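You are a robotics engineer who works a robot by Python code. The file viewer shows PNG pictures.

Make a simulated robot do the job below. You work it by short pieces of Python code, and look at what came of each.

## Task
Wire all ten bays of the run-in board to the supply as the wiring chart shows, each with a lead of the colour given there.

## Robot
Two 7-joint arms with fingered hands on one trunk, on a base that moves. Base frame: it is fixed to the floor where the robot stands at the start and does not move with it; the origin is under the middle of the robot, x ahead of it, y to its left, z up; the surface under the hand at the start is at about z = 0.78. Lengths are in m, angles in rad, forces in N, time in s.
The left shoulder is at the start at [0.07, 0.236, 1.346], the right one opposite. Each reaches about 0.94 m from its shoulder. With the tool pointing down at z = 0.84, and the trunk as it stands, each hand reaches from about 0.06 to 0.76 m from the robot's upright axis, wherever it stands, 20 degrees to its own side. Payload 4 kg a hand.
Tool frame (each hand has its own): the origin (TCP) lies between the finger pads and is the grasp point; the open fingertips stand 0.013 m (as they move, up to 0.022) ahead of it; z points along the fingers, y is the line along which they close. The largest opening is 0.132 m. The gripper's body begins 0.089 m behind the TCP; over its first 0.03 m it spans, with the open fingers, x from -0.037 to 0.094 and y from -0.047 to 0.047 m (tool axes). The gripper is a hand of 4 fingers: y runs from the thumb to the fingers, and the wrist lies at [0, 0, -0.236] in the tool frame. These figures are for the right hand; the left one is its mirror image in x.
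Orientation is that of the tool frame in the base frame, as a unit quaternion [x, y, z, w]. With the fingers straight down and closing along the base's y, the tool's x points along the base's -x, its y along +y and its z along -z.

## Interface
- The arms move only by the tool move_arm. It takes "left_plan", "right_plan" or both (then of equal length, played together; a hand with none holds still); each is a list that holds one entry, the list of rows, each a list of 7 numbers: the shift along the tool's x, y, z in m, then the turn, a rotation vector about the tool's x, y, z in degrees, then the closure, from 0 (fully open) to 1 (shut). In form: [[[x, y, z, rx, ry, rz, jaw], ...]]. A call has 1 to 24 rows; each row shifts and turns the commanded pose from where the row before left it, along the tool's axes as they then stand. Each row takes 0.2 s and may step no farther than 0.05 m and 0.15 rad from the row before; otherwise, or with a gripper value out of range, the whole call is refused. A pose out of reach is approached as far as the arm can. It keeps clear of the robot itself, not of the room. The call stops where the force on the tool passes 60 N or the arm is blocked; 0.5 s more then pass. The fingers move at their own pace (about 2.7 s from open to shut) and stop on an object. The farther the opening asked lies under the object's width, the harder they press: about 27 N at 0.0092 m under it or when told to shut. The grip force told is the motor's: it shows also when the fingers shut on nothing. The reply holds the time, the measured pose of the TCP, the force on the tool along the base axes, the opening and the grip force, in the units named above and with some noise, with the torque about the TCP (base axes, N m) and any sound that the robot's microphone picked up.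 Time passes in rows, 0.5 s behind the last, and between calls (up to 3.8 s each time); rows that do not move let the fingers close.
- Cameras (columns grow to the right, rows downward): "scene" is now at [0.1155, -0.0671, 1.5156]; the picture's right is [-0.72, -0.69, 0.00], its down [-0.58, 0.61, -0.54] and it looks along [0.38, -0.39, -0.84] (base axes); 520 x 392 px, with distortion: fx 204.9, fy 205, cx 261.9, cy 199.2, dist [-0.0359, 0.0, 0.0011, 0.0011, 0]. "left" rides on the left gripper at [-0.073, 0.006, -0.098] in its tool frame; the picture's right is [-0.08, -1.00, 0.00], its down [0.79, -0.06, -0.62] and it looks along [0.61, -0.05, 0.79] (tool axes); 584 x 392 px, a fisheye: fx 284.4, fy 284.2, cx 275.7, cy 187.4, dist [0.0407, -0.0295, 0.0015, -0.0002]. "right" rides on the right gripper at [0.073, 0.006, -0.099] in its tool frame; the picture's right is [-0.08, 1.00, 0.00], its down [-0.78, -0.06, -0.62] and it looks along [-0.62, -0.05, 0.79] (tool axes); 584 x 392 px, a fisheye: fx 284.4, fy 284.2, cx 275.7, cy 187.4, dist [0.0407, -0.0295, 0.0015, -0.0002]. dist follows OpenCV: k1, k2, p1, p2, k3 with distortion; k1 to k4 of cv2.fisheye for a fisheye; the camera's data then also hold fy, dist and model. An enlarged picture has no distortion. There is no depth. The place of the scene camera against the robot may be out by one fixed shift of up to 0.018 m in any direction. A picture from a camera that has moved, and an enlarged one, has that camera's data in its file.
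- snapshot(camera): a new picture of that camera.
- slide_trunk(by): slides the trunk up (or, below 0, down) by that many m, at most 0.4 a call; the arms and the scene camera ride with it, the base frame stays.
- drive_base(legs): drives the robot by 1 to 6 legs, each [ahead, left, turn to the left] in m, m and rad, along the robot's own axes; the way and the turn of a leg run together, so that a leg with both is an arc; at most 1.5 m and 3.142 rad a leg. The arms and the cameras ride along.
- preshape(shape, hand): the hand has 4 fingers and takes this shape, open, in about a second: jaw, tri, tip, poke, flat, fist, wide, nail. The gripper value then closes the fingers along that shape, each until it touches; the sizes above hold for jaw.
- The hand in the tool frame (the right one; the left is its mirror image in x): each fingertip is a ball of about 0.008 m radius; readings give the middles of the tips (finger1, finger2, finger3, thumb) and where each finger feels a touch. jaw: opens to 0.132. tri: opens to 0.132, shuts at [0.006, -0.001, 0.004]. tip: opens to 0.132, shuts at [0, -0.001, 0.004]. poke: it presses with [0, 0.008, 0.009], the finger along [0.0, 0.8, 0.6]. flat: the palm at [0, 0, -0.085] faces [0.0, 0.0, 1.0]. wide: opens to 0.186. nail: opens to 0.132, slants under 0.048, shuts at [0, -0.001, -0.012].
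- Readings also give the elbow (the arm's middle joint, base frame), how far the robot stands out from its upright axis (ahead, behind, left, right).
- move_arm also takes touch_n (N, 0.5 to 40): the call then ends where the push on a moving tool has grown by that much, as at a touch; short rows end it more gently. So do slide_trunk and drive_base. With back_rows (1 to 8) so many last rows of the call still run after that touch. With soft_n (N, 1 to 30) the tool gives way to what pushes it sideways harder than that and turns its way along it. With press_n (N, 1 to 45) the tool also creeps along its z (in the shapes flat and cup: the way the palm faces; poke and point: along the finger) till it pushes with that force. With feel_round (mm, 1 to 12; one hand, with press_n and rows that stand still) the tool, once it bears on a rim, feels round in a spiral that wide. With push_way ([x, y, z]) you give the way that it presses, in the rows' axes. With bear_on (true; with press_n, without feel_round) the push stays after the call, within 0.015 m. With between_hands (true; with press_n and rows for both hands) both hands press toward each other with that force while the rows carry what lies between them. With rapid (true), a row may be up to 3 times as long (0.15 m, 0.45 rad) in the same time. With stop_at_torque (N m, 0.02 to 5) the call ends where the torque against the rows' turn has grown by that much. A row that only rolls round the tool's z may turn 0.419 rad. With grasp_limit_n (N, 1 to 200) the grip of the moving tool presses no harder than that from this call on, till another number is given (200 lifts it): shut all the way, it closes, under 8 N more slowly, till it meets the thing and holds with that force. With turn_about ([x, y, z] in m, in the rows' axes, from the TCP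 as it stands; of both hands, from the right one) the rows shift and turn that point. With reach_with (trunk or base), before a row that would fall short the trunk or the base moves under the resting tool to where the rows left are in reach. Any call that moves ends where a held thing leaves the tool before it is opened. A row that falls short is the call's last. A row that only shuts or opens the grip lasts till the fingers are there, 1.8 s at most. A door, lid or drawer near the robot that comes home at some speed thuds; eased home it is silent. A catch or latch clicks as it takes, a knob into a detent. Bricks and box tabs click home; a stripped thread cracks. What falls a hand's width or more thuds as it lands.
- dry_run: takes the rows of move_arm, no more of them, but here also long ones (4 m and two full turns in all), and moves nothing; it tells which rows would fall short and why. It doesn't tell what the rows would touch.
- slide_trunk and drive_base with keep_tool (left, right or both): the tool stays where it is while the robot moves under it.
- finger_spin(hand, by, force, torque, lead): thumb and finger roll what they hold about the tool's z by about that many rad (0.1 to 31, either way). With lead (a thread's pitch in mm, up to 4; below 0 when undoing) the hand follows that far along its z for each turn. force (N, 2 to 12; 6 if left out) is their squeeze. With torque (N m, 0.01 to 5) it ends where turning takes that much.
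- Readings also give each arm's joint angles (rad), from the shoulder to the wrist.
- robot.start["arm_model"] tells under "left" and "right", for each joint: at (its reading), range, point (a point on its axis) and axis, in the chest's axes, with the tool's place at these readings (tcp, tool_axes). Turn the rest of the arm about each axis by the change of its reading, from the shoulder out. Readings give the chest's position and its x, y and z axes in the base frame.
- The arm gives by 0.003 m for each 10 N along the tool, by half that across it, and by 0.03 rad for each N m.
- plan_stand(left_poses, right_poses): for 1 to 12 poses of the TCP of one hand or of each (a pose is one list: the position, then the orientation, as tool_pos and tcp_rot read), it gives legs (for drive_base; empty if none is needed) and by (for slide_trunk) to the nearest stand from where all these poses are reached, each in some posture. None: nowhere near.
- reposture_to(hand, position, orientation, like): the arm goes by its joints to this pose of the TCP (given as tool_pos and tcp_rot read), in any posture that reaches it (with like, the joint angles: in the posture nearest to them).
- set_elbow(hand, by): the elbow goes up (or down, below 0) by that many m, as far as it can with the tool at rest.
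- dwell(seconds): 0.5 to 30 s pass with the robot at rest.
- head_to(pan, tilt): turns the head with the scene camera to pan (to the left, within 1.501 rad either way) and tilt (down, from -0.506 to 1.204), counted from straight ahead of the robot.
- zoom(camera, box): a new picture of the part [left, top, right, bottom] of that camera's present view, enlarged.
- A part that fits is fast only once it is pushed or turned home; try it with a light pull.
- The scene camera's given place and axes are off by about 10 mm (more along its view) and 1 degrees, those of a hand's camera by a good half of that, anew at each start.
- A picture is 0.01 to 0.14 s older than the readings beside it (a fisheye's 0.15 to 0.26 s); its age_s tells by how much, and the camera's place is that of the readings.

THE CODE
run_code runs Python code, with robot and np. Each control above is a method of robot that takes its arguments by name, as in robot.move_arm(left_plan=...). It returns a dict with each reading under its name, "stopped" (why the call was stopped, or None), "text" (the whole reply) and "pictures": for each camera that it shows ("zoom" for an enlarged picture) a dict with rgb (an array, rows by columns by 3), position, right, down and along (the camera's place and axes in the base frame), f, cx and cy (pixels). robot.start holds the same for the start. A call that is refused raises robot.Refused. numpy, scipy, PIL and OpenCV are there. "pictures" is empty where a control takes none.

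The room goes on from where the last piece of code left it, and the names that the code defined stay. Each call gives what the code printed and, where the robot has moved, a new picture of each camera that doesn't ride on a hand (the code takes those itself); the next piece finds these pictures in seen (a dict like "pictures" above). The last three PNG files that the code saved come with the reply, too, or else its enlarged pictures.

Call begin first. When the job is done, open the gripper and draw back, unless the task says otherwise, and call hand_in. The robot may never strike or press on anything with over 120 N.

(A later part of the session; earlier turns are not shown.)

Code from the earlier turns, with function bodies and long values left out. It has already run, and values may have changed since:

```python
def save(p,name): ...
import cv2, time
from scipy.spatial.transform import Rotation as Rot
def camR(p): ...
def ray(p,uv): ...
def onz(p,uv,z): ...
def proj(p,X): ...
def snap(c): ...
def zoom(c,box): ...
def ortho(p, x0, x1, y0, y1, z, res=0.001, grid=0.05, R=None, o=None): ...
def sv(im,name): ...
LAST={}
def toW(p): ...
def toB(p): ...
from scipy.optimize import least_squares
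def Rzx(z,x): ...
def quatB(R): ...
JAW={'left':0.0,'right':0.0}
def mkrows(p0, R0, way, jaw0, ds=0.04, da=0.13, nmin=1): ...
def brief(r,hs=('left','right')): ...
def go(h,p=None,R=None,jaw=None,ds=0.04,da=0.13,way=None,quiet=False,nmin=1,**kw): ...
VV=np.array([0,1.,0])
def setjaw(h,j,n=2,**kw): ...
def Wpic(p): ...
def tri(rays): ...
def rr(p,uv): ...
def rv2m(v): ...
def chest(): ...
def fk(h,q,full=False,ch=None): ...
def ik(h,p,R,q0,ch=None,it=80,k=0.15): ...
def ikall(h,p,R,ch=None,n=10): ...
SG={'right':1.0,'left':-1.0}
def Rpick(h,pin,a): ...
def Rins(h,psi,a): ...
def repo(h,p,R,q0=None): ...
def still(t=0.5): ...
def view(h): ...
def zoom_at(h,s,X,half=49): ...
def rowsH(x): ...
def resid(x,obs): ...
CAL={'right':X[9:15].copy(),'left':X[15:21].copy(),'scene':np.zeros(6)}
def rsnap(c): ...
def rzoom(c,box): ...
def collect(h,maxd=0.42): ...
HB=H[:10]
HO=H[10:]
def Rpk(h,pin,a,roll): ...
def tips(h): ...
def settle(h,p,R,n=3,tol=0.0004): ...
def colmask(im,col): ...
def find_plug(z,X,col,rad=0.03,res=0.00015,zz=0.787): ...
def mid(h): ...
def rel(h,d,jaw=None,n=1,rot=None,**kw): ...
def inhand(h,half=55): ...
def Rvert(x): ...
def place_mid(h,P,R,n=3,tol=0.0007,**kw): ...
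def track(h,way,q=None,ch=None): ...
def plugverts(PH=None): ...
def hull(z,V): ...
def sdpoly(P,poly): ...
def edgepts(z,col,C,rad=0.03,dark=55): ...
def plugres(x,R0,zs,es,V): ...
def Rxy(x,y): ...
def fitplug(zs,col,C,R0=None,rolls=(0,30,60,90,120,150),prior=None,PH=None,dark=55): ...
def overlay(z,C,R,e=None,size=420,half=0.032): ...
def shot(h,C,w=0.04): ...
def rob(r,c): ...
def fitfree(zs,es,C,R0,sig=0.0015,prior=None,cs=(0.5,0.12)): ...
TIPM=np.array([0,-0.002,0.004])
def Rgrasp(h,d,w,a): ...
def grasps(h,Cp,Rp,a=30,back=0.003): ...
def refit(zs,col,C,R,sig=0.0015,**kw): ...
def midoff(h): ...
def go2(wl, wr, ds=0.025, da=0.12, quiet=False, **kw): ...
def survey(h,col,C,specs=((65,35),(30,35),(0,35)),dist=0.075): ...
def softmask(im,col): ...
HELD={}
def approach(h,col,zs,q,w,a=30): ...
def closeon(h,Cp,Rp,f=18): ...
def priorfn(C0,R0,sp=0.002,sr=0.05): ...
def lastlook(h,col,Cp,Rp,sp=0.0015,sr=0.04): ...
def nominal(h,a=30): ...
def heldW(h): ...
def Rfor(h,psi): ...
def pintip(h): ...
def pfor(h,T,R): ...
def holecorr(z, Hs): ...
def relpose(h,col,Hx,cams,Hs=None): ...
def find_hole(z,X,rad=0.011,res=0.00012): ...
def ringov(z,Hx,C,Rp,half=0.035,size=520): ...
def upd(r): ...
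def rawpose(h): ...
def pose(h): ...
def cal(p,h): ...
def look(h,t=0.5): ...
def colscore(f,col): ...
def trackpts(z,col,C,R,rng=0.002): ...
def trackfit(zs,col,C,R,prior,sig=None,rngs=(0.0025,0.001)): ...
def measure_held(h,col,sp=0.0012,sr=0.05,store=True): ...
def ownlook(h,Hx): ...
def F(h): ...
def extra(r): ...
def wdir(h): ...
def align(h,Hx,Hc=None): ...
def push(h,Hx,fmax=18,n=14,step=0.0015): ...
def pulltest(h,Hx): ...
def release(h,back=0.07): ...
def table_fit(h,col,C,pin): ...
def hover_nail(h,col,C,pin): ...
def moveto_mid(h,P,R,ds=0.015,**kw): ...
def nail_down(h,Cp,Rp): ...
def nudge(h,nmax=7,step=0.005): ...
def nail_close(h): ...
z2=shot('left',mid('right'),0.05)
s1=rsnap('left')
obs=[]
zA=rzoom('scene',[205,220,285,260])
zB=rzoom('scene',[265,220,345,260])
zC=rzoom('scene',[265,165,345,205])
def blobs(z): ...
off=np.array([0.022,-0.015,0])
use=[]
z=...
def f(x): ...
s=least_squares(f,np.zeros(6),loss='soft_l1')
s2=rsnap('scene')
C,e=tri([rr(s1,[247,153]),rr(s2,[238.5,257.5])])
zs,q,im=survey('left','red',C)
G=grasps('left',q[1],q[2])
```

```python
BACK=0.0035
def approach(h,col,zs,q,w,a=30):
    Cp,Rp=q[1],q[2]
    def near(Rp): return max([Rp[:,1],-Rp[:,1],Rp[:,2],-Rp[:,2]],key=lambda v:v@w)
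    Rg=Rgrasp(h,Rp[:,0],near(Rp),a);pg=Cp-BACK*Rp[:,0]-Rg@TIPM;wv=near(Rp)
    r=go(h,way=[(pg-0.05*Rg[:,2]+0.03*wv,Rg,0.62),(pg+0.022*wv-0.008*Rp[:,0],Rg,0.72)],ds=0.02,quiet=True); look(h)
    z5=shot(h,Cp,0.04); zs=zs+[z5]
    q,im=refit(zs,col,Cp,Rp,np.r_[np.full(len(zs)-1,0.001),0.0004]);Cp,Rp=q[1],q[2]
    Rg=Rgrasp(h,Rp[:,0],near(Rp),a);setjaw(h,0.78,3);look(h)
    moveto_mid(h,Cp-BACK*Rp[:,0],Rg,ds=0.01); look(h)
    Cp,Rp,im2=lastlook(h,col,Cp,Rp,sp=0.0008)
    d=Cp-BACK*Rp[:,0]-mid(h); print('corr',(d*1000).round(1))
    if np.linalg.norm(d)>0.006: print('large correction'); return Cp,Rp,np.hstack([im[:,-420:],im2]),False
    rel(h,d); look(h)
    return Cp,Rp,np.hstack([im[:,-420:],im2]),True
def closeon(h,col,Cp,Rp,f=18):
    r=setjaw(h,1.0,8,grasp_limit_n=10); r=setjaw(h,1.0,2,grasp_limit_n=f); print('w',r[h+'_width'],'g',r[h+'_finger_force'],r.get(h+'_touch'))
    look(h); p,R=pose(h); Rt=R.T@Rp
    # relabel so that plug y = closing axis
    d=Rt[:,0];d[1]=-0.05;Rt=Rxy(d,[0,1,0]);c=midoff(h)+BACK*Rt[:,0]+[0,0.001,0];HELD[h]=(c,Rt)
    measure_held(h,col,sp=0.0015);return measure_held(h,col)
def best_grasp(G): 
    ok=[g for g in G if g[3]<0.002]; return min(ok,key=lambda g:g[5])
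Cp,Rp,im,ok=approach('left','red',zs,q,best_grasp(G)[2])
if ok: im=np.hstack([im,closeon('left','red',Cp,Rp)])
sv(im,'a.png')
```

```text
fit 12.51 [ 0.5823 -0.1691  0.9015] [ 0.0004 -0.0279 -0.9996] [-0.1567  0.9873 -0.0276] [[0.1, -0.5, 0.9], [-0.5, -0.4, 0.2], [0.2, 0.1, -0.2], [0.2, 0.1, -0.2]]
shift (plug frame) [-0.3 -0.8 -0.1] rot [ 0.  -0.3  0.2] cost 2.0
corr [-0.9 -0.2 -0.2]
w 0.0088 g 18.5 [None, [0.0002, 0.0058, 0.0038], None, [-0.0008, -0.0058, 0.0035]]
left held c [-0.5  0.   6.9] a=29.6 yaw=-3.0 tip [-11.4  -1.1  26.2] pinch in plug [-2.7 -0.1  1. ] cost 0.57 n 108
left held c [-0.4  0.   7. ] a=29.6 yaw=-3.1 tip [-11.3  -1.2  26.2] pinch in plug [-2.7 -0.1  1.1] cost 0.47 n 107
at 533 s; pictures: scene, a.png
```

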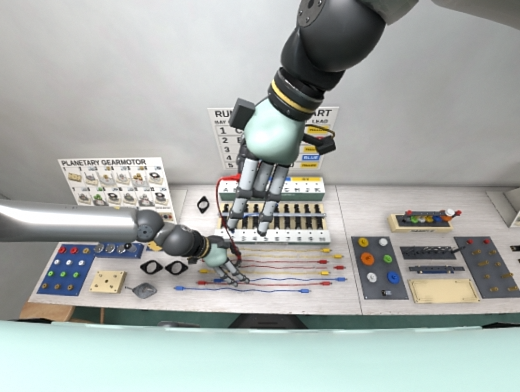

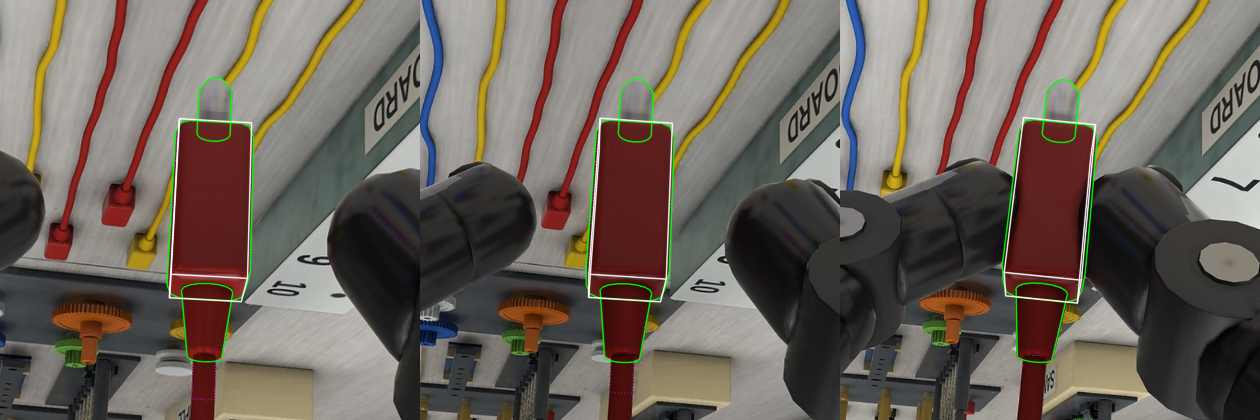

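```python
def swap():
    r=go2([([0.60,-0.13,1.0],Rins('left',10,30),None),([0.61,-0.18,1.12],Rins('left',0,35),None),([0.61,-0.28,1.255],Rins('left',0,35),None)],
          [([0.61,-0.43,1.16],Rins('right',0,40),None),([0.60,-0.44,1.0],Rins('right',5,50),None),([0.60,-0.365,0.94],Rins('right',10,55),None)],ds=0.022,quiet=True)
    if r['stopped']: return False
    still(1); print('before release',LAST['left_width'],LAST['right_width'],F('left').round(1),F('right').round(1))
    if LAST['left_width']<0.004: return False
    r=setjaw('right',0.7,4); p,R=pose('right')
    r=go('right',p-0.07*R[:,2]+[0,-0.02,0.0],Rins('right',10,45),ds=0.015,quiet=True)
    upd(robot.preshape(shape='tip',hand='right')); JAW['right']=0
    setjaw('right',0.55,6); still(10); return True
def rough(h,col,C0):
    look(h); z=shot(h,C0,0.08); e=edgepts(z,col,C0); d=ray(z,e['cen'])[0]; o=z['position']
    C=o+d*((C0-o)@d); print('rough',C); return C
if swap():
    C=rough('right','red',np.array([0.60,-0.31,0.885]))
    save(rsnap('right'),'b.png')
    zs,q,im=survey('right','red',C); sv(im,'a.png'); G=grasps('right',q[1],q[2])
```

```text
before release 0.0087 0.008 [-0.  -0.1  0.1] [ 0.2 -0.2 -0.1]
rough [ 0.6262 -0.3139  0.8908]
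costs [np.float64(9.81), np.float64(9.97), np.float64(9.98)] C [ 0.6257 -0.3044  0.8853] d [-0.2443  0.2369 -0.9403] n [0.6795 0.7336 0.0083] [[0.0, 0.5, 0.7], [0.4, -0.4, -0.4], [-0.7, -0.1, -0.4]]
w [0.68 0.73 0.01] z [-0.55 -0.16 -0.82] y [ 0.69 -0.64 -0.34] err 0.0 margin 0.0 dev 3.01 [ 1.4 -0.2 -2.5  1.1 -1.   0.8 -2.8] cam [ 0.725 -0.226  0.933]
w [-0.68 -0.73 -0.01] z [ 0.13  0.57 -0.81] y [-0.69  0.64  0.34] err 0.0 margin 0.44 dev 0.37 [ 0.6  0.8 -1.3  1.9 -0.7 -0.4 -0.2] cam [ 0.551 -0.407  0.932]
w [ 0.69 -0.64 -0.34] z [-0.56  0.52 -0.64] y [-0.68 -0.73 -0.01] err 0.0 margin 0.39 dev 1.47 [ 1.1  0.4 -1.9  1.2 -1.   0.7 -1.6] cam [ 0.724 -0.398  0.89 ]
w [-0.69  0.64  0.34] z [ 0.13 -0.11 -0.98] y [0.68 0.73 0.01] err 0.0 margin 0.18 dev 1.73 [ 1.3  0.2 -2.   1.8 -1.3 -0.5  2.4] cam [ 0.552 -0.235  0.976]
at 568 s; pictures: scene, b.png, a.png
```

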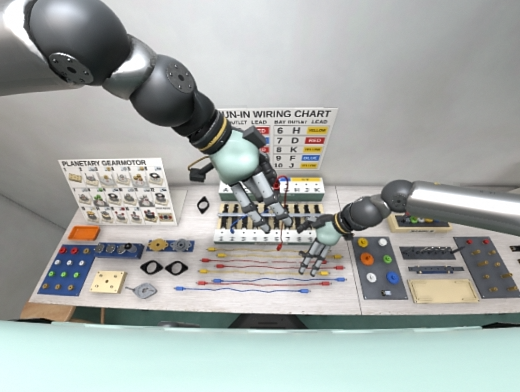

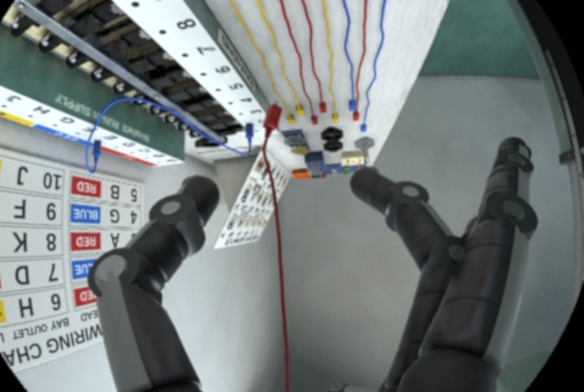

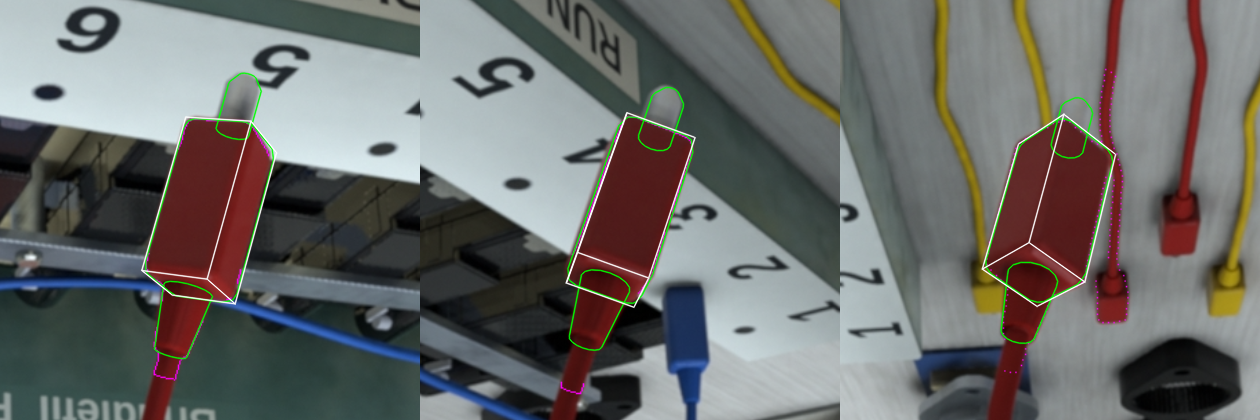

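```python
Cp,Rp,im,ok=approach('right','red',zs,q,best_grasp(G)[2])
if ok:
    im=np.hstack([im,closeon('right','red',Cp,Rp)]); sv(im,'a.png')
    R=Rfor('left',45);Hx=HO[3]
    r=go2([([0.66,-0.15,1.12],Rins('left',20,30),None),(pfor('left',Hx+[-0.06,0.03,0.11],R),R,None),(pfor('left',Hx+[0,0,0.045],R),R,None)],[([0.62,-0.40,0.97],Rins('right',30,30),None),([0.68,-0.43,0.99],Rins('right',35,30),None),None],ds=0.02,quiet=True)
    a=measure_held('left','red'); save(rzoom('scene',[190,150,390,290]),'b.png'); save(rsnap('left'),'c.png')
```

```text
fit 13.25 [ 0.6254 -0.3047  0.8854] [-0.2403  0.2393 -0.9407] [0.6792 0.7338 0.0132] [[-0.0, 0.7, 0.8], [0.5, -0.4, -0.3], [-0.2, -0.1, -0.2], [-0.0, -0.0, -0.1]]
shift (plug frame) [ 0.2 -0.1 -0.8] rot [ 1.  -0.3 -0.8] cost 2.75
corr [-1.4  0.2 -1.2]
w 0.0096 g 17.8 [None, [0.0005, 0.0048, 0.0032], None, [-0.0002, -0.0067, 0.0024]]
right held c [ 1.5 -0.5  6.9] a=30.7 yaw=-2.2 tip [12.9 -1.4 26. ] pinch in plug [-3.8 -1.1 -0.3] cost 0.36 n 96
right held c [ 1.4 -0.5  7. ] a=30.8 yaw=-2.2 tip [12.8 -1.4 26. ] pinch in plug [-3.9 -1.1 -0.4] cost 0.33 n 98
left held c [-0.3 -0.2  6.9] a=29.4 yaw=-3.1 tip [-11.2  -1.4  26.2] pinch in plug [-2.4 -0.1  0.9] cost 0.48 n 108
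at 589 s; pictures: scene, a.png, b.png, c.png
```

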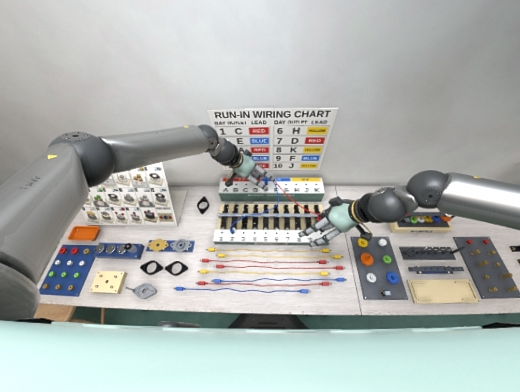

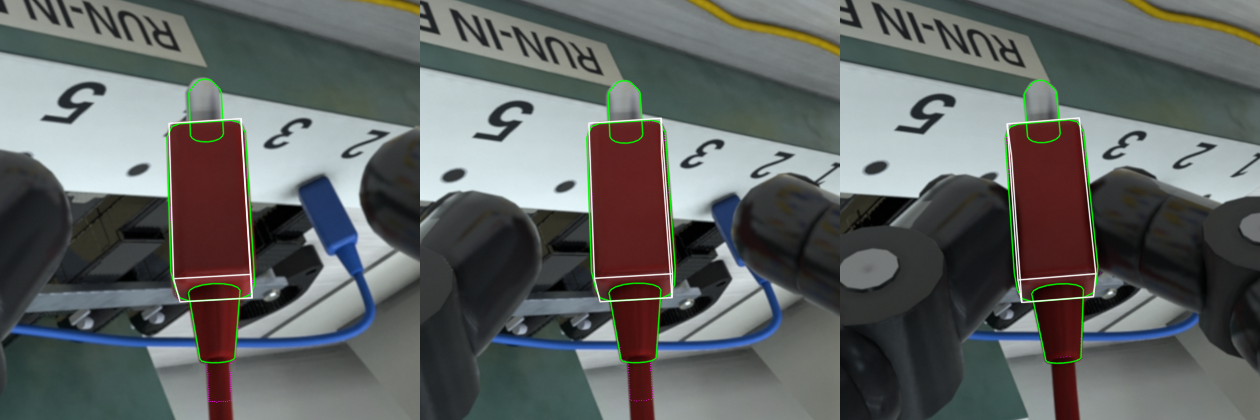

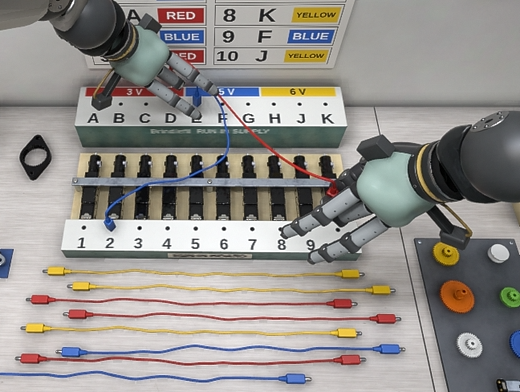

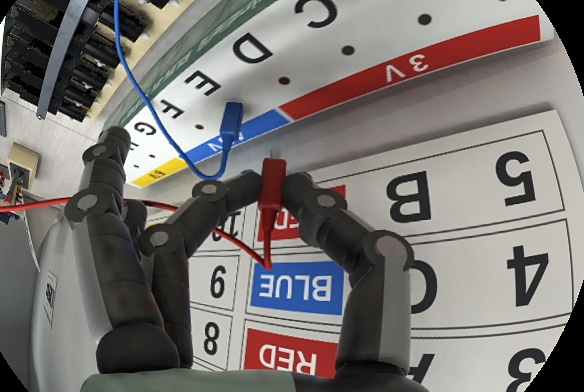

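```python
def hover_align(h,Hx,psi):
    R=Rfor(h,psi); r=go(h,pfor(h,Hx+[0,0,0.009],R),R,ds=0.012,quiet=True,touch_n=4)
    return align(h,Hx)
r=go('right',[0.715,-0.41,0.98],quiet=True)
sv(hover_align('left',HO[3],45),'a.png')
```

```text
hole corr [-1.3 -0.9 -0.4] tip-hole [ 0.7 -1.   7.3] axis [-0.004 -0.001 -1.   ] F [-0.2  0.1  0.1]
hole corr [-0.6 -0.6  0.1] tip-hole [ 0.3 -0.5  5.1] axis [-0.003  0.    -1.   ] F [ 0.2 -0.3 -0.5]
touch True tip-hole [ 0.1 -0.4 -2.2] [0.  0.2 1. ]
at 597 s; pictures: scene, a.png
```

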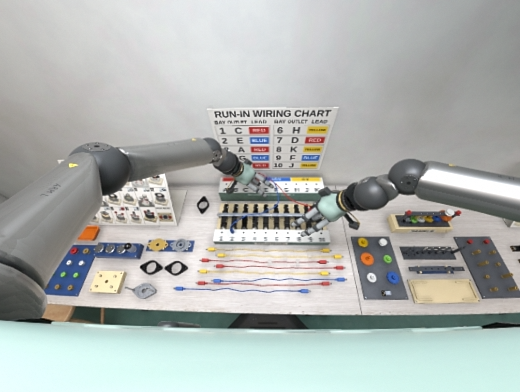

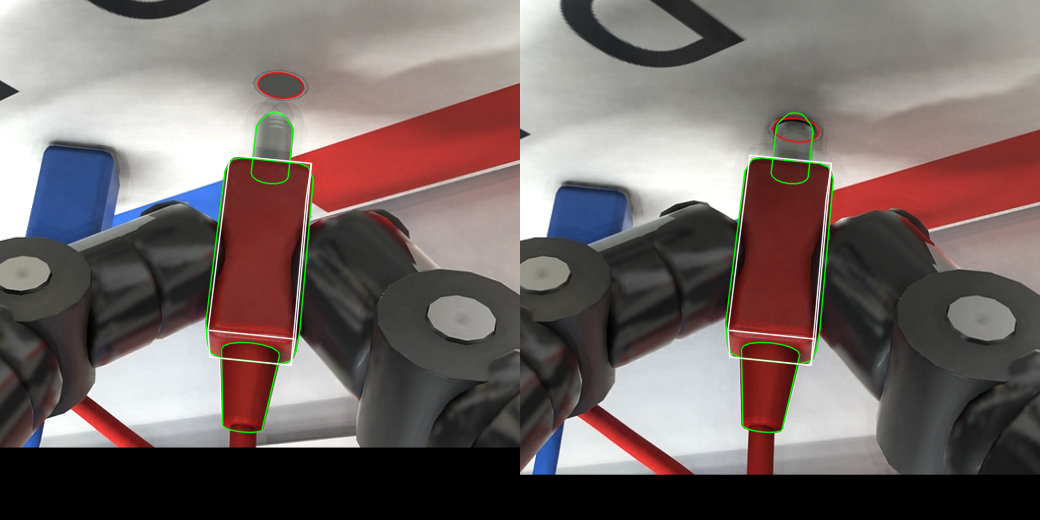

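```python
ok=push('left',HO[3])
if ok:
    im=pulltest('left',HO[3]); release('left'); look('left'); save(rsnap('left'),'b.png')
    r=go('left',way=[([0.80,-0.08,1.02],Rins('left',40,30),None),([0.66,0.12,1.02],Rins('left',20,40),None)],ds=0.03,quiet=True)
    R=Rfor('right',35);Hx=HB[6]
    r=go('right',way=[([0.65,-0.36,0.96],R,None),(pfor('right',Hx+[0,0,0.04],R),R,None)],ds=0.02,quiet=True)
    measure_held('right','red')
    sv(np.hstack([im,hover_align('right',Hx,35)]),'a.png')
else: sv(ownlook('left',HO[3])[1],'a.png')
```

```text
push depth/force: ['-2.6/2.1', '-3.2/4.0', '-3.2/5.3', '-4.2/6.0', '-5.2/8.6', '-5.5/9.6', '-6.5/11.5', '-9.5/8.7 heard: snap'] F [-0.6  0.   8.7] tip [-0.6 -0.7 -9.5]
pull: ['-9.6/5.1', '-9.3/1.1', '-9.2/0.8', '-8.5/-1.7', '-8.6/-2.4']
rest F [-2.1  0.1  3.2] [-0.1 -1.7 -8.9]
right held c [ 1.4 -0.5  6.8] a=30.3 yaw=-2.3 tip [12.6 -1.4 26. ] pinch in plug [-3.7 -1.1 -0.3] cost 0.27 n 75
hole corr [0.2 0.1 0.3] tip-hole [ 0.7 -0.3  8.7] axis [ 0.     0.004 -1.   ] F [ 0.3  0.6 -0.1]
hole corr [-0.2  0.3  0.2] tip-hole [0.6 0.2 5.4] axis [-0.001  0.005 -1.   ] F [ 0.1  0.2 -0.4]
touch True tip-hole [ 0.4  0.8 -1.8] [ 0.2  0.2 -1. ]
at 634 s; pictures: scene, b.png, a.png
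```

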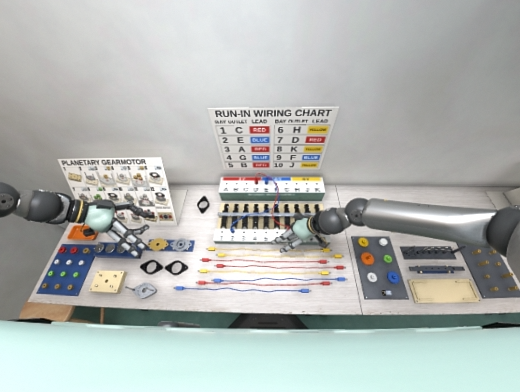

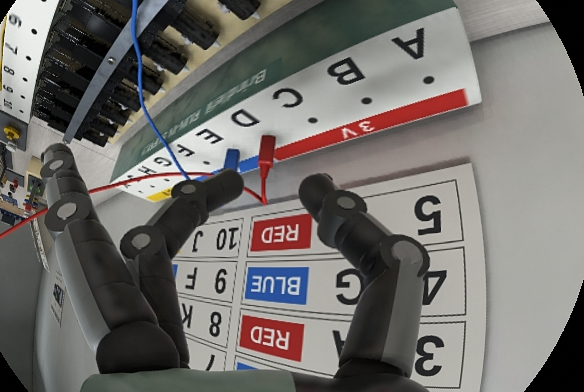

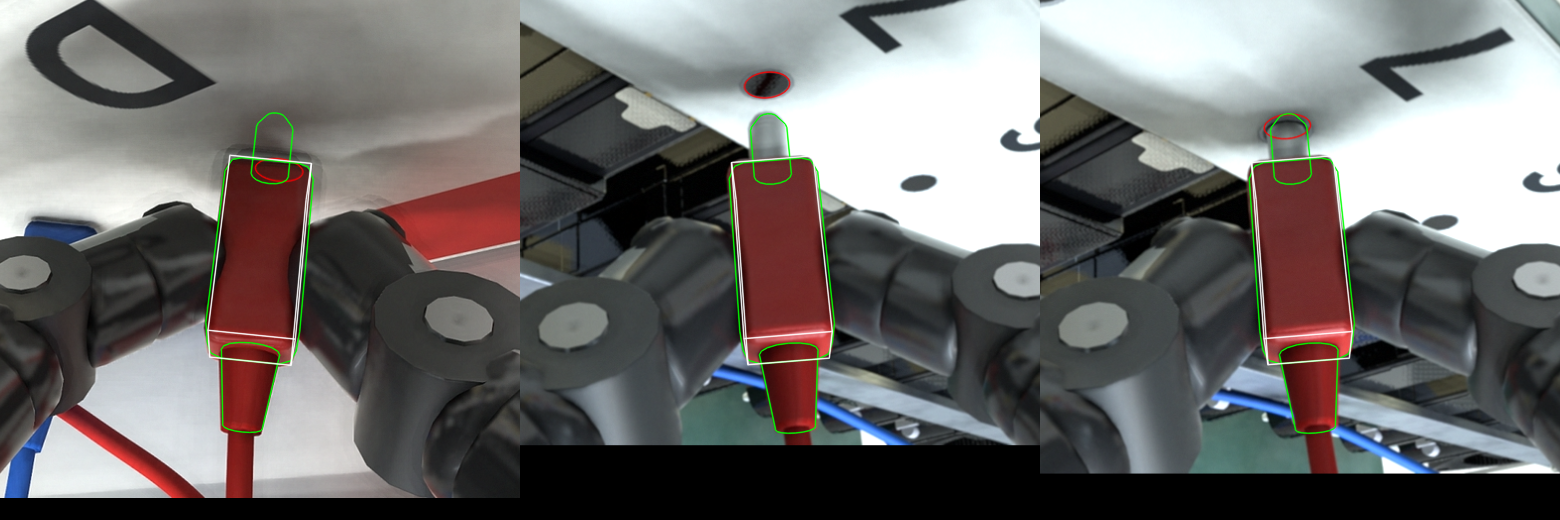

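```python
ok=push('right',HB[6])
if ok:
    im=pulltest('right',HB[6]); release('right'); look('right'); save(rsnap('right'),'b.png')
    r=go('right',way=[([0.56,-0.44,0.98],Rins('right',20,15),None),([0.51,-0.41,0.93],Rvert(-VV),None)],ds=0.035,quiet=True)
    save(rzoom('scene',[190,160,360,290]),'c.png')
    Cp,Rp,im2=hover_nail('right','blue',[0.498,-0.39],-VV)
    sv(np.hstack([cv2.resize(im,(420,420)),im2]),'a.png')
else: sv(ownlook('right',HB[6])[1],'a.png')
```

```text
push depth/force: ['-2.0/1.5', '-3.3/4.9', '-4.0/5.6', '-4.9/7.2', '-4.9/8.8', '-5.8/10.6', '-8.2/8.6 heard: snap'] F [-0.5  0.1  8.6] tip [ 0.6  1.2 -8.2]
pull: ['-8.0/5.9', '-8.0/2.5', '-8.4/-0.0', '-8.2/-3.1']
rest F [-0.9  0.1  4.4] [-0.4  1.6 -8.3]
table plug [ 0.4981 -0.3942  0.7853] pin [-0.018 -1.    -0.015] cost 1.51
at 660 s; pictures: scene, b.png, c.png, a.png
```

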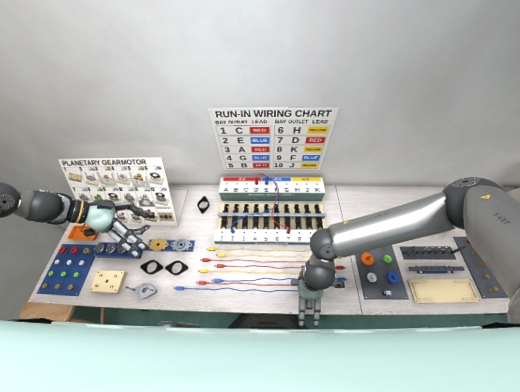

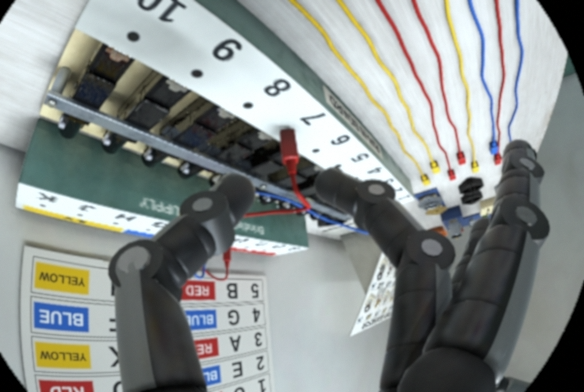

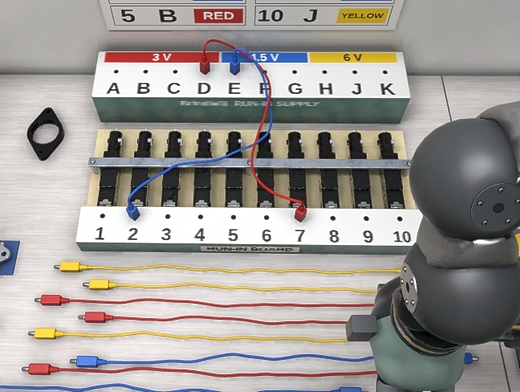

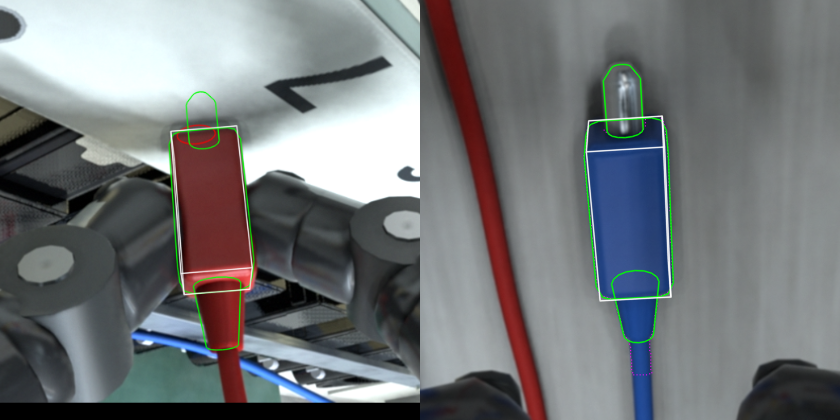

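```python
z=nail_down('right',Cp,Rp)
if mid('right')[2]>0.7905: nudge('right')
z1=shot('right',mid('right'),0.06)
if mid('right')[2]<0.7908: z2=nail_close('right'); sv(np.hstack([z1['rgb'],z2['rgb']]),'a.png')
else: save(z1,'a.png')
```

```text
True mid [ 0.4979 -0.3918  0.7903] touch None None
closed w 0.0078 g 6.4 [[0.0232, 0.0721, -0.002], [0.0005, 0.0041, -0.0108], [-0.0229, 0.0706, -0.0021], [0.0003, -0.0067, -0.0131]] mid [ 0.4993 -0.392   0.7907]
lifted w 0.0075 g 5.7 [None, [-0.0002, 0.0058, -0.0108], None, [0.0004, -0.0066, -0.0125]] None
at 669 s; pictures: scene, a.png
```

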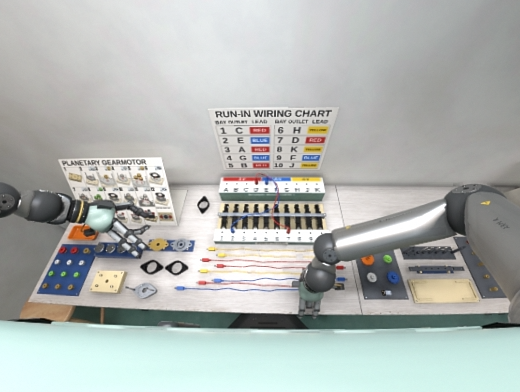

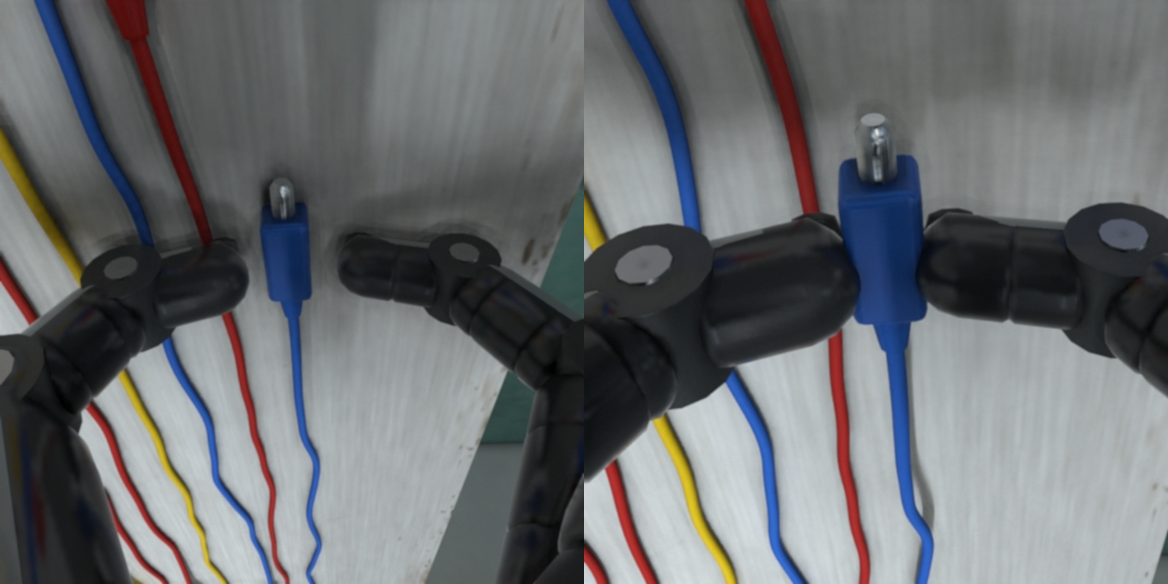

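```python
def regrip(h,du=-0.012):
    r=rel(h,[du,0,-0.012],n=3); r=rel(h,[0,0,-0.014],n=10,touch_n=2); look(h); print('set down',mid(h),r['stopped'] is not None)
    r=setjaw(h,0.85,5); r=rel(h,[0,0,-0.02],n=14,touch_n=2.5); look(h); print('down',mid(h),r.get(h+'_touch'),LAST[h+'_fingertips'])
    return shot(h,mid(h),0.05)
z1=regrip('right'); z2=nail_close('right'); sv(np.hstack([z1['rgb'],z2['rgb']]),'a.png')
```

```text
set down [ 0.487  -0.3923  0.7921] True
down [ 0.4864 -0.3939  0.7883] [None, [0.0005, 0.0173, -0.0026], None, [-0.0009, -0.0184, -0.003]] [[0.0228, 0.1011, -0.0128], [-0.0001, 0.0175, -0.0119], [-0.023, 0.1006, -0.0111], [-0.0003, -0.0188, -0.0126]]
closed w 0.0079 g 6.2 [None, [-0.0006, 0.0048, -0.0116], None, [0.0, -0.0062, -0.0129]] mid [ 0.4878 -0.3938  0.7885]
lifted w 0.0078 g 5.7 [None, [-0.0003, 0.0047, -0.0115], None, [0.0, -0.0083, -0.0117]] None
at 680 s; pictures: scene, a.png
```

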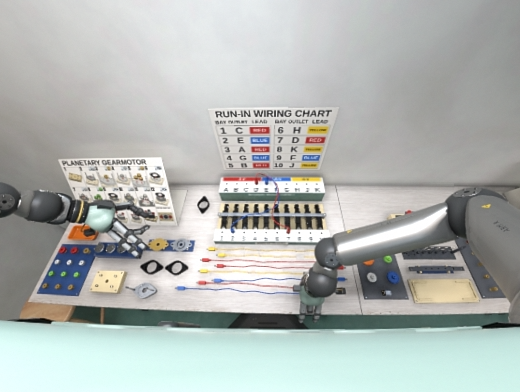

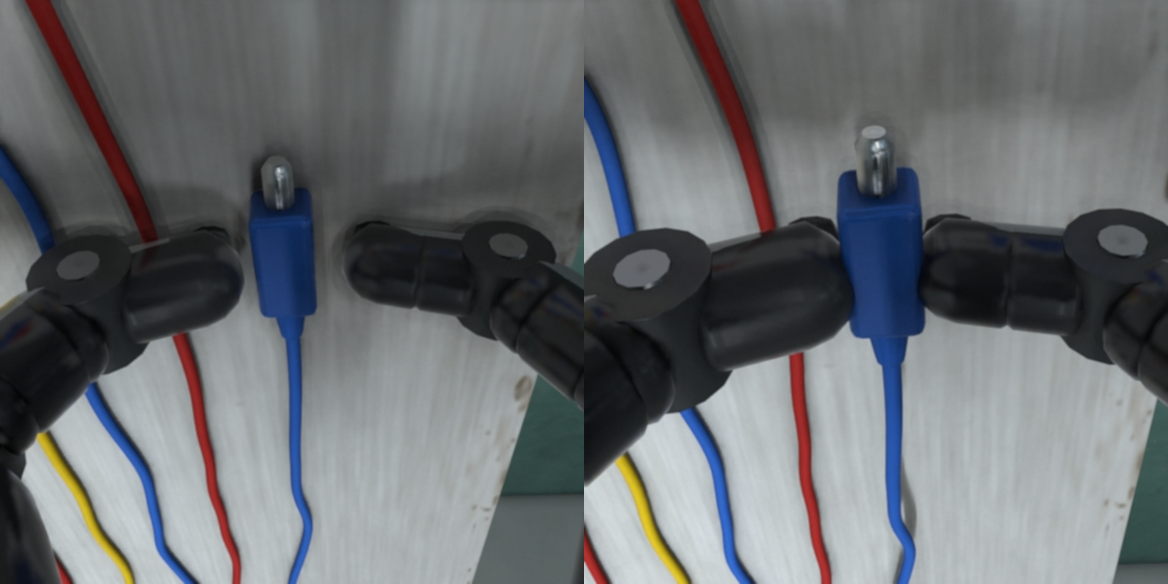

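```python
def raise_lead(u0):
    um=max(u0,0.55)
    r=go('right',way=[([max(u0,0.50),-0.46,0.92],Rins('right',0,8),None),([um,-0.24,1.09],Rins('right',-15,22),None),([um,-0.14,1.19],Rins('right',-15,28),None)],ds=0.025,quiet=True)
    if r['stopped']: return False
    r=go('right',way=[([um+0.005,-0.15,1.27],Rins('right',-15,28),None),([0.58,-0.21,1.30],Rins('right',-10,28),None)],ds=0.012,quiet=True)
    if r['stopped']: return False
    still(8); print('right w',LAST['right_width']); return LAST['right_width']>0.004
def take(h,col,C0):
    C=rough(h,col,np.array(C0))
    zs,q,im0=survey(h,col,C); G=grasps(h,q[1],q[2])
    if q[0]>25 or np.abs(np.array(q[3])).max()>0.003: print('poor fit'); sv(im0,'a.png'); return False
    g=best_grasp(G)
    if g[5]>1.2: print('odd grasp'); sv(im0,'a.png'); return False
    Cp,Rp,im,ok=approach(h,col,zs,q,g[2])
    if ok: im=np.hstack([im,closeon(h,col,Cp,Rp)]); sv(np.vstack([im0,im]),'a.png')
    else: sv(im,'a.png')
    return ok
def grasps(h,Cp,Rp,a=30,back=0.003):
    out=[]
    for w in [Rp[:,1],-Rp[:,1],Rp[:,2],-Rp[:,2]]:
        R=Rgrasp(h,Rp[:,0],w,a); p=Cp-back*Rp[:,0]-R@TIPM
        dev=Rot.from_matrix(Rins(h,25,a).T@R).magnitude()
        if dev>1.6: continue
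        qq,e,m=track(h,[(p-0.06*R[:,2],R),(p,R)])
        print('w',w.round(2),'z',R[:,2].round(2),'err',round(e,4),'margin',round(m,2),'dev',round(dev,2),'cam',(p+R@[SG[h]*0.085,0,-0.1]).round(3))
        out.append((p,R,w,e,m,dev))
    return out
r=go('left',[0.56,0.14,1.02],Rins('left',10,40),jaw=0.55,quiet=True)
if raise_lead(0.50):
    r=go('left',[0.55,-0.02,0.97],Rins('left',15,40),quiet=True)
    print(take('left','blue',[0.575,-0.16,0.90]))
```

```text
right w 0.0074
rough [ 0.5663 -0.1623  0.9016]
costs [np.float64(6.26), np.float64(6.26), np.float64(11.51)] C [ 0.5653 -0.1568  0.9011] d [-0.0044 -0.0204 -0.9998] n [ 0.9899  0.1415 -0.0072] [[0.7, 1.1, 0.6], [0.6, 0.4, -0.0], [-1.0, 0.1, -0.3]]
w [-0.99 -0.14  0.01] z [ 0.49  0.05 -0.87] err 0.0 margin 0.02 dev 1.28 cam [ 0.441 -0.175  0.953]
w [-0.14  0.99 -0.02] z [ 0.07 -0.51 -0.86] err 0.0 margin 0.25 dev 0.3 cam [ 0.546 -0.032  0.949]
fit 12.34 [ 0.5649 -0.1565  0.901 ] [-0.0036 -0.0211 -0.9998] [ 0.9898  0.1425 -0.0066] [[0.7, 1.0, 0.9], [0.8, 0.4, 0.3], [-0.6, 0.0, -0.1], [-0.1, 0.0, -0.1]]
shift (plug frame) [0.  0.5 0.5] rot [-0.3  0.5  0.2] cost 2.03
corr [-0.4 -0.4 -0.8]
w 0.0081 g 18.4 [None, [0.0003, 0.0068, 0.0038], None, [0.0002, -0.0044, 0.0024]]
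left held c [-1.2  1.1  6.3] a=30.2 yaw=-2.5 tip [-12.4   0.2  25.5] pinch in plug [-3.  -0.5  0. ] cost 0.49 n 105
left held c [-1.2  1.1  6.4] a=29.8 yaw=-2.6 tip [-12.2   0.1  25.6] pinch in plug [-3.  -0.5  0. ] cost 0.41 n 99
True
at 719 s; pictures: scene, a.png
```

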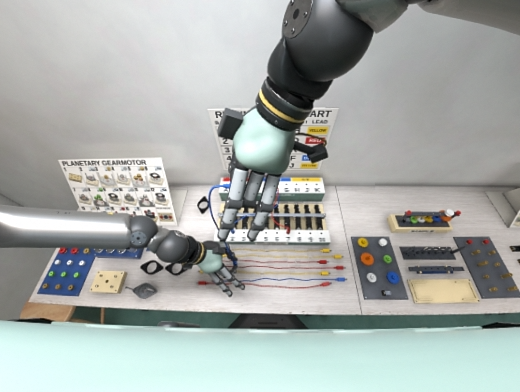

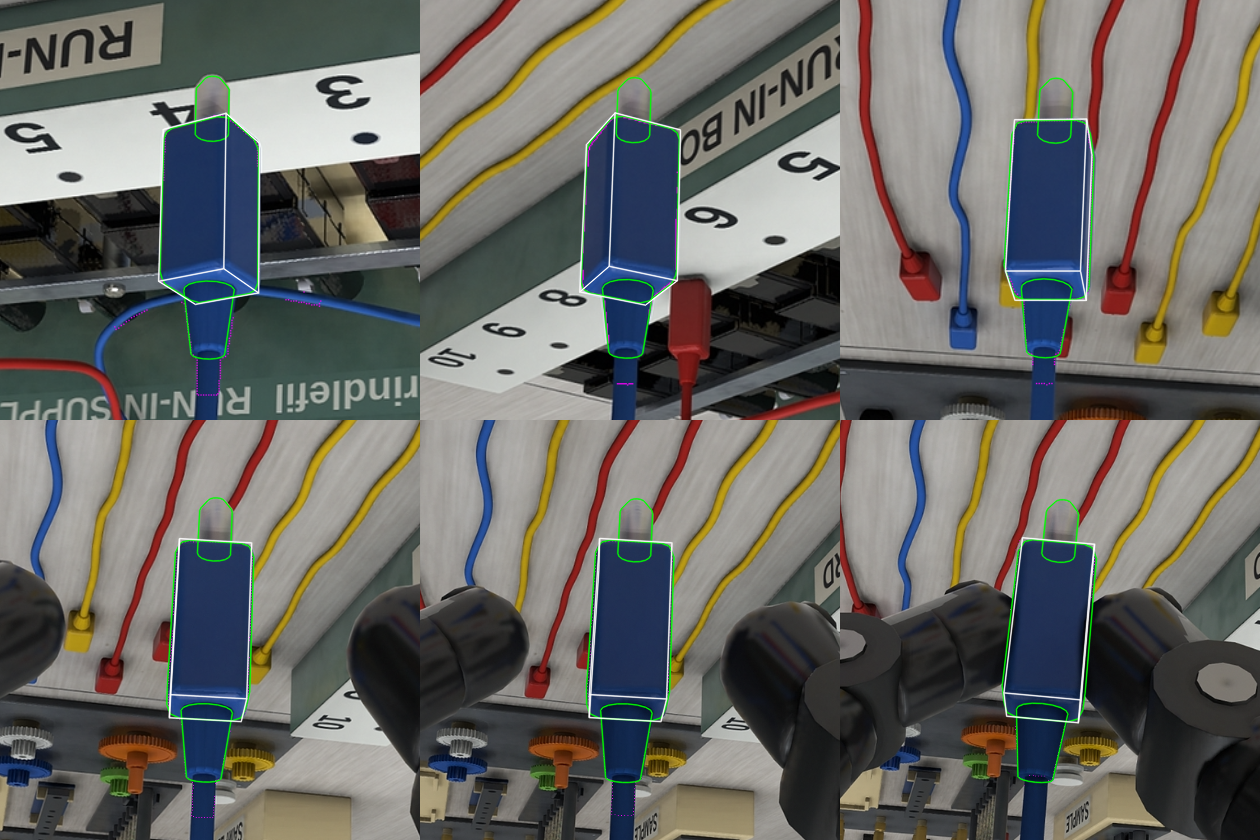

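```python
def swap():
    r=go2([([0.59,-0.13,1.0],Rins('left',10,30),None),([0.60,-0.18,1.12],Rins('left',0,35),None),([0.595,-0.28,1.255],Rins('left',0,35),None)],
          [([0.61,-0.43,1.16],Rins('right',-5,40),None),([0.59,-0.44,1.0],Rins('right',5,50),None),([0.585,-0.365,0.94],Rins('right',10,55),None)],ds=0.022,quiet=True)
    if r['stopped']: return False
    still(1); print('before release',LAST['left_width'],LAST['right_width'],F('left').round(1),F('right').round(1))
    if LAST['left_width']<0.004: return False
    r=setjaw('right',0.7,4); p,R=pose('right')
    r=go('right',p-0.07*R[:,2]+[0,-0.02,0.0],Rins('right',10,45),ds=0.015,quiet=True)
    upd(robot.preshape(shape='tip',hand='right')); JAW['right']=0
    setjaw('right',0.55,6); still(10); return True
if swap() and take('right','blue',[0.595,-0.305,0.885]):
    R=Rfor('right',45);Hx=HO[5]
    r=go2([([0.62,-0.17,1.10],Rins('left',20,30),None),([0.68,-0.16,1.0],Rins('left',35,30),None)],[([0.62,-0.42,0.99],Rins('right',30,30),None),(pfor('right',Hx+[-0.07,-0.08,0.09],R),R,None)],ds=0.02,quiet=True)
    look('right');save(shot('right',Hx+[-0.02,0,0.03],0.09),'b.png'); save(rzoom('scene',[220,150,350,250]),'c.png')
```

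```text
before release 0.0081 0.0073 [ 0.1  0.2 -0.4] [-0.1  0.1 -0. ]
rough [ 0.5741 -0.3034  0.8847]
costs [np.float64(6.99), np.float64(6.99), np.float64(6.99)] C [ 0.5763 -0.3014  0.8831] d [ 0.3041  0.1299 -0.9437] n [0.8885 0.3187 0.3302] [[0.3, -0.4, 0.5], [-0.3, 0.2, 0.0], [-0.4, -0.1, -0.4]]
w [-0.89 -0.32 -0.33] z [ 0.71  0.27 -0.65] err 0.0 margin 0.23 dev 0.85 cam [ 0.449 -0.346  0.889]
w [ 0.34 -0.94 -0.02] z [ 0.09  0.58 -0.81] err 0.0 margin 0.34 dev 0.85 cam [ 0.602 -0.427  0.928]
fit 9.48 [ 0.5758 -0.3021  0.8831] [ 0.3051  0.1286 -0.9436] [0.8911 0.3109 0.3305] [[0.4, -0.2, 0.9], [-0.1, 0.2, 0.4], [0.1, -0.0, -0.1], [-0.1, -0.1, -0.2]]
shift (plug frame) [-0.6 -0.3 -0.2] rot [-0.6 -1.1 -0. ] cost 3.25
corr [-1.2  1.6 -0.4]
w 0.0075 g 18.3 [None, [-0.0001, 0.0069, 0.0047], None, [0.0001, -0.0049, 0.0033]]
right held c [2.1 1.4 6.8] a=31.2 yaw=-3.6 tip [13.6  0.  25.8] pinch in plug [-3.5 -1.   0.2] cost 0.44 n 115
right held c [2.2 1.4 6.7] a=31.0 yaw=-3.7 tip [13.6 -0.  25.7] pinch in plug [-3.5 -1.   0.3] cost 0.40 n 110
at 772 s; pictures: scene, a.png, b.png, c.png
```

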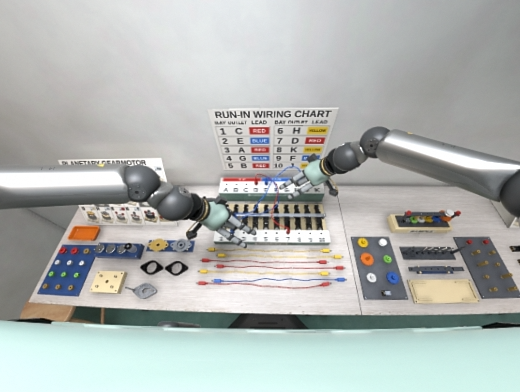

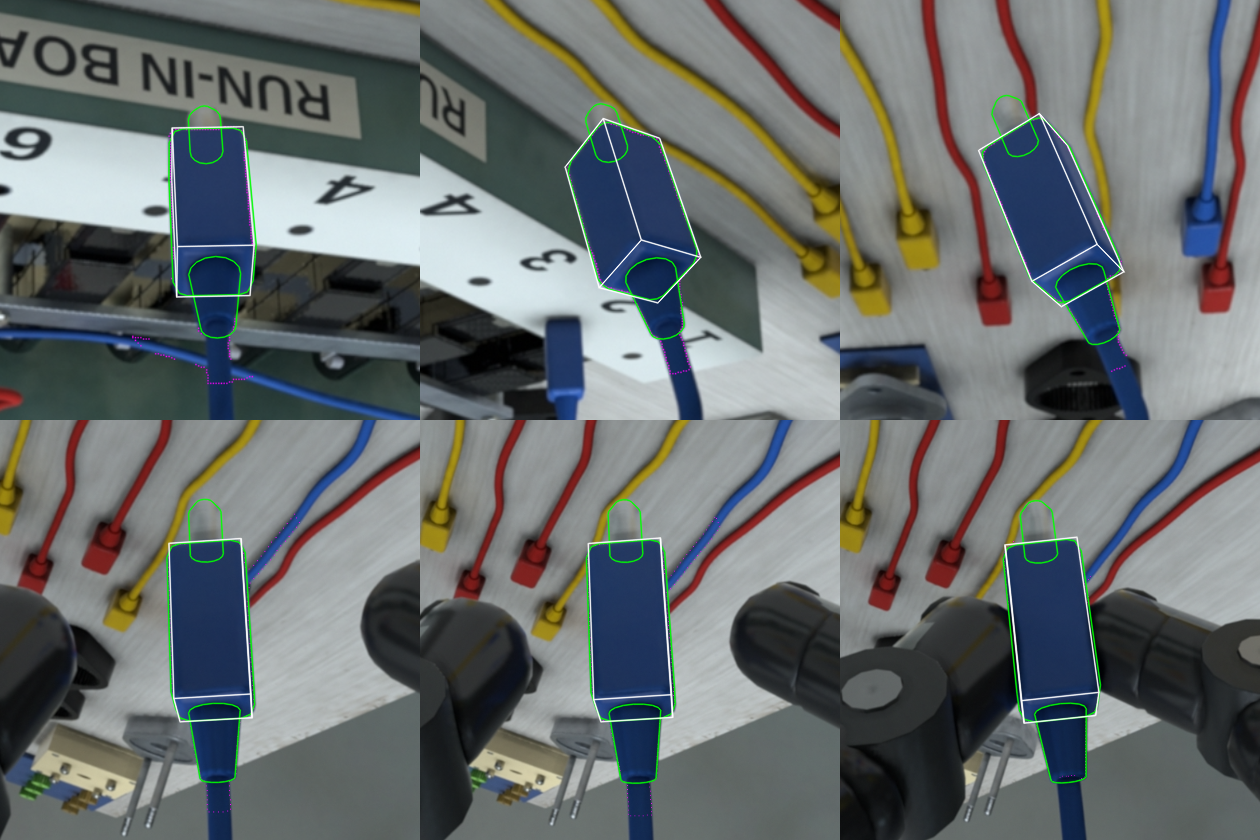

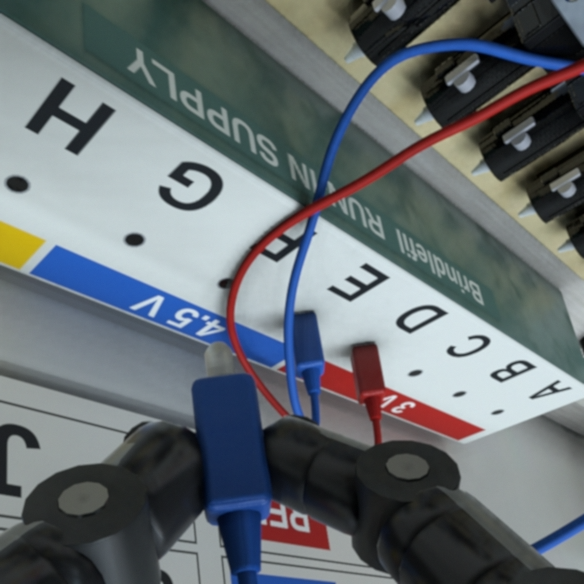

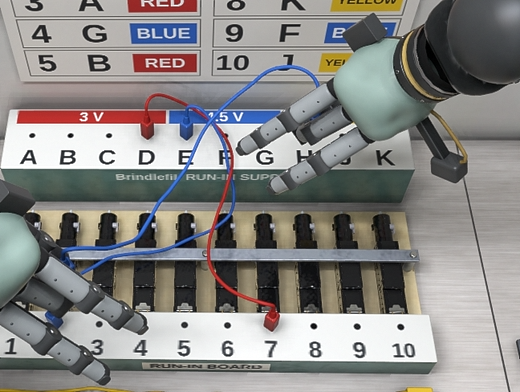

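```python
R=Rfor('right',45);Hx=HO[5]
r=go2([([0.71,-0.21,1.0],Rins('left',30,30),None)],[(pfor('right',Hx+[-0.005,-0.095,0.04],R),R,None)],ds=0.02,quiet=True)
r=go('right',way=[(pfor('right',Hx+[0,-0.095,0.012],R),R,None),(pfor('right',Hx+[0,0,0.011],R),R,None)],ds=0.012,touch_n=4)
a=measure_held('right','blue'); Hc,im=ownlook('right',Hx); sv(im,'a.png'); save(rsnap('right'),'b.png'); save(shot('left',Hx,0.1),'c.png')
```

```text
t=779.9 stop=None
  right p=[ 0.9242 -0.3057  0.8909] z=[ 0.325  0.403 -0.856] x=[-0.628 -0.584 -0.514] F=[-0.4 -0.7 -1.1] w=0.0077 g=17.9
  right joints allow a turn about the tool's z of: [4.887, -3.491]
right held c [2.3 1.2 6.7] a=30.7 yaw=-3.5 tip [13.6 -0.2 25.7] pinch in plug [-3.6 -1.4  0.8] cost 0.59 n 116
hole corr [-0.9  0.9 -0.1] tip-hole [ 0.9  0.1 10.8] axis [ 0.001  0.007 -1.   ] F [ 0.2 -0.5 -0.3]
at 781 s; pictures: scene, a.png, b.png, c.png
```

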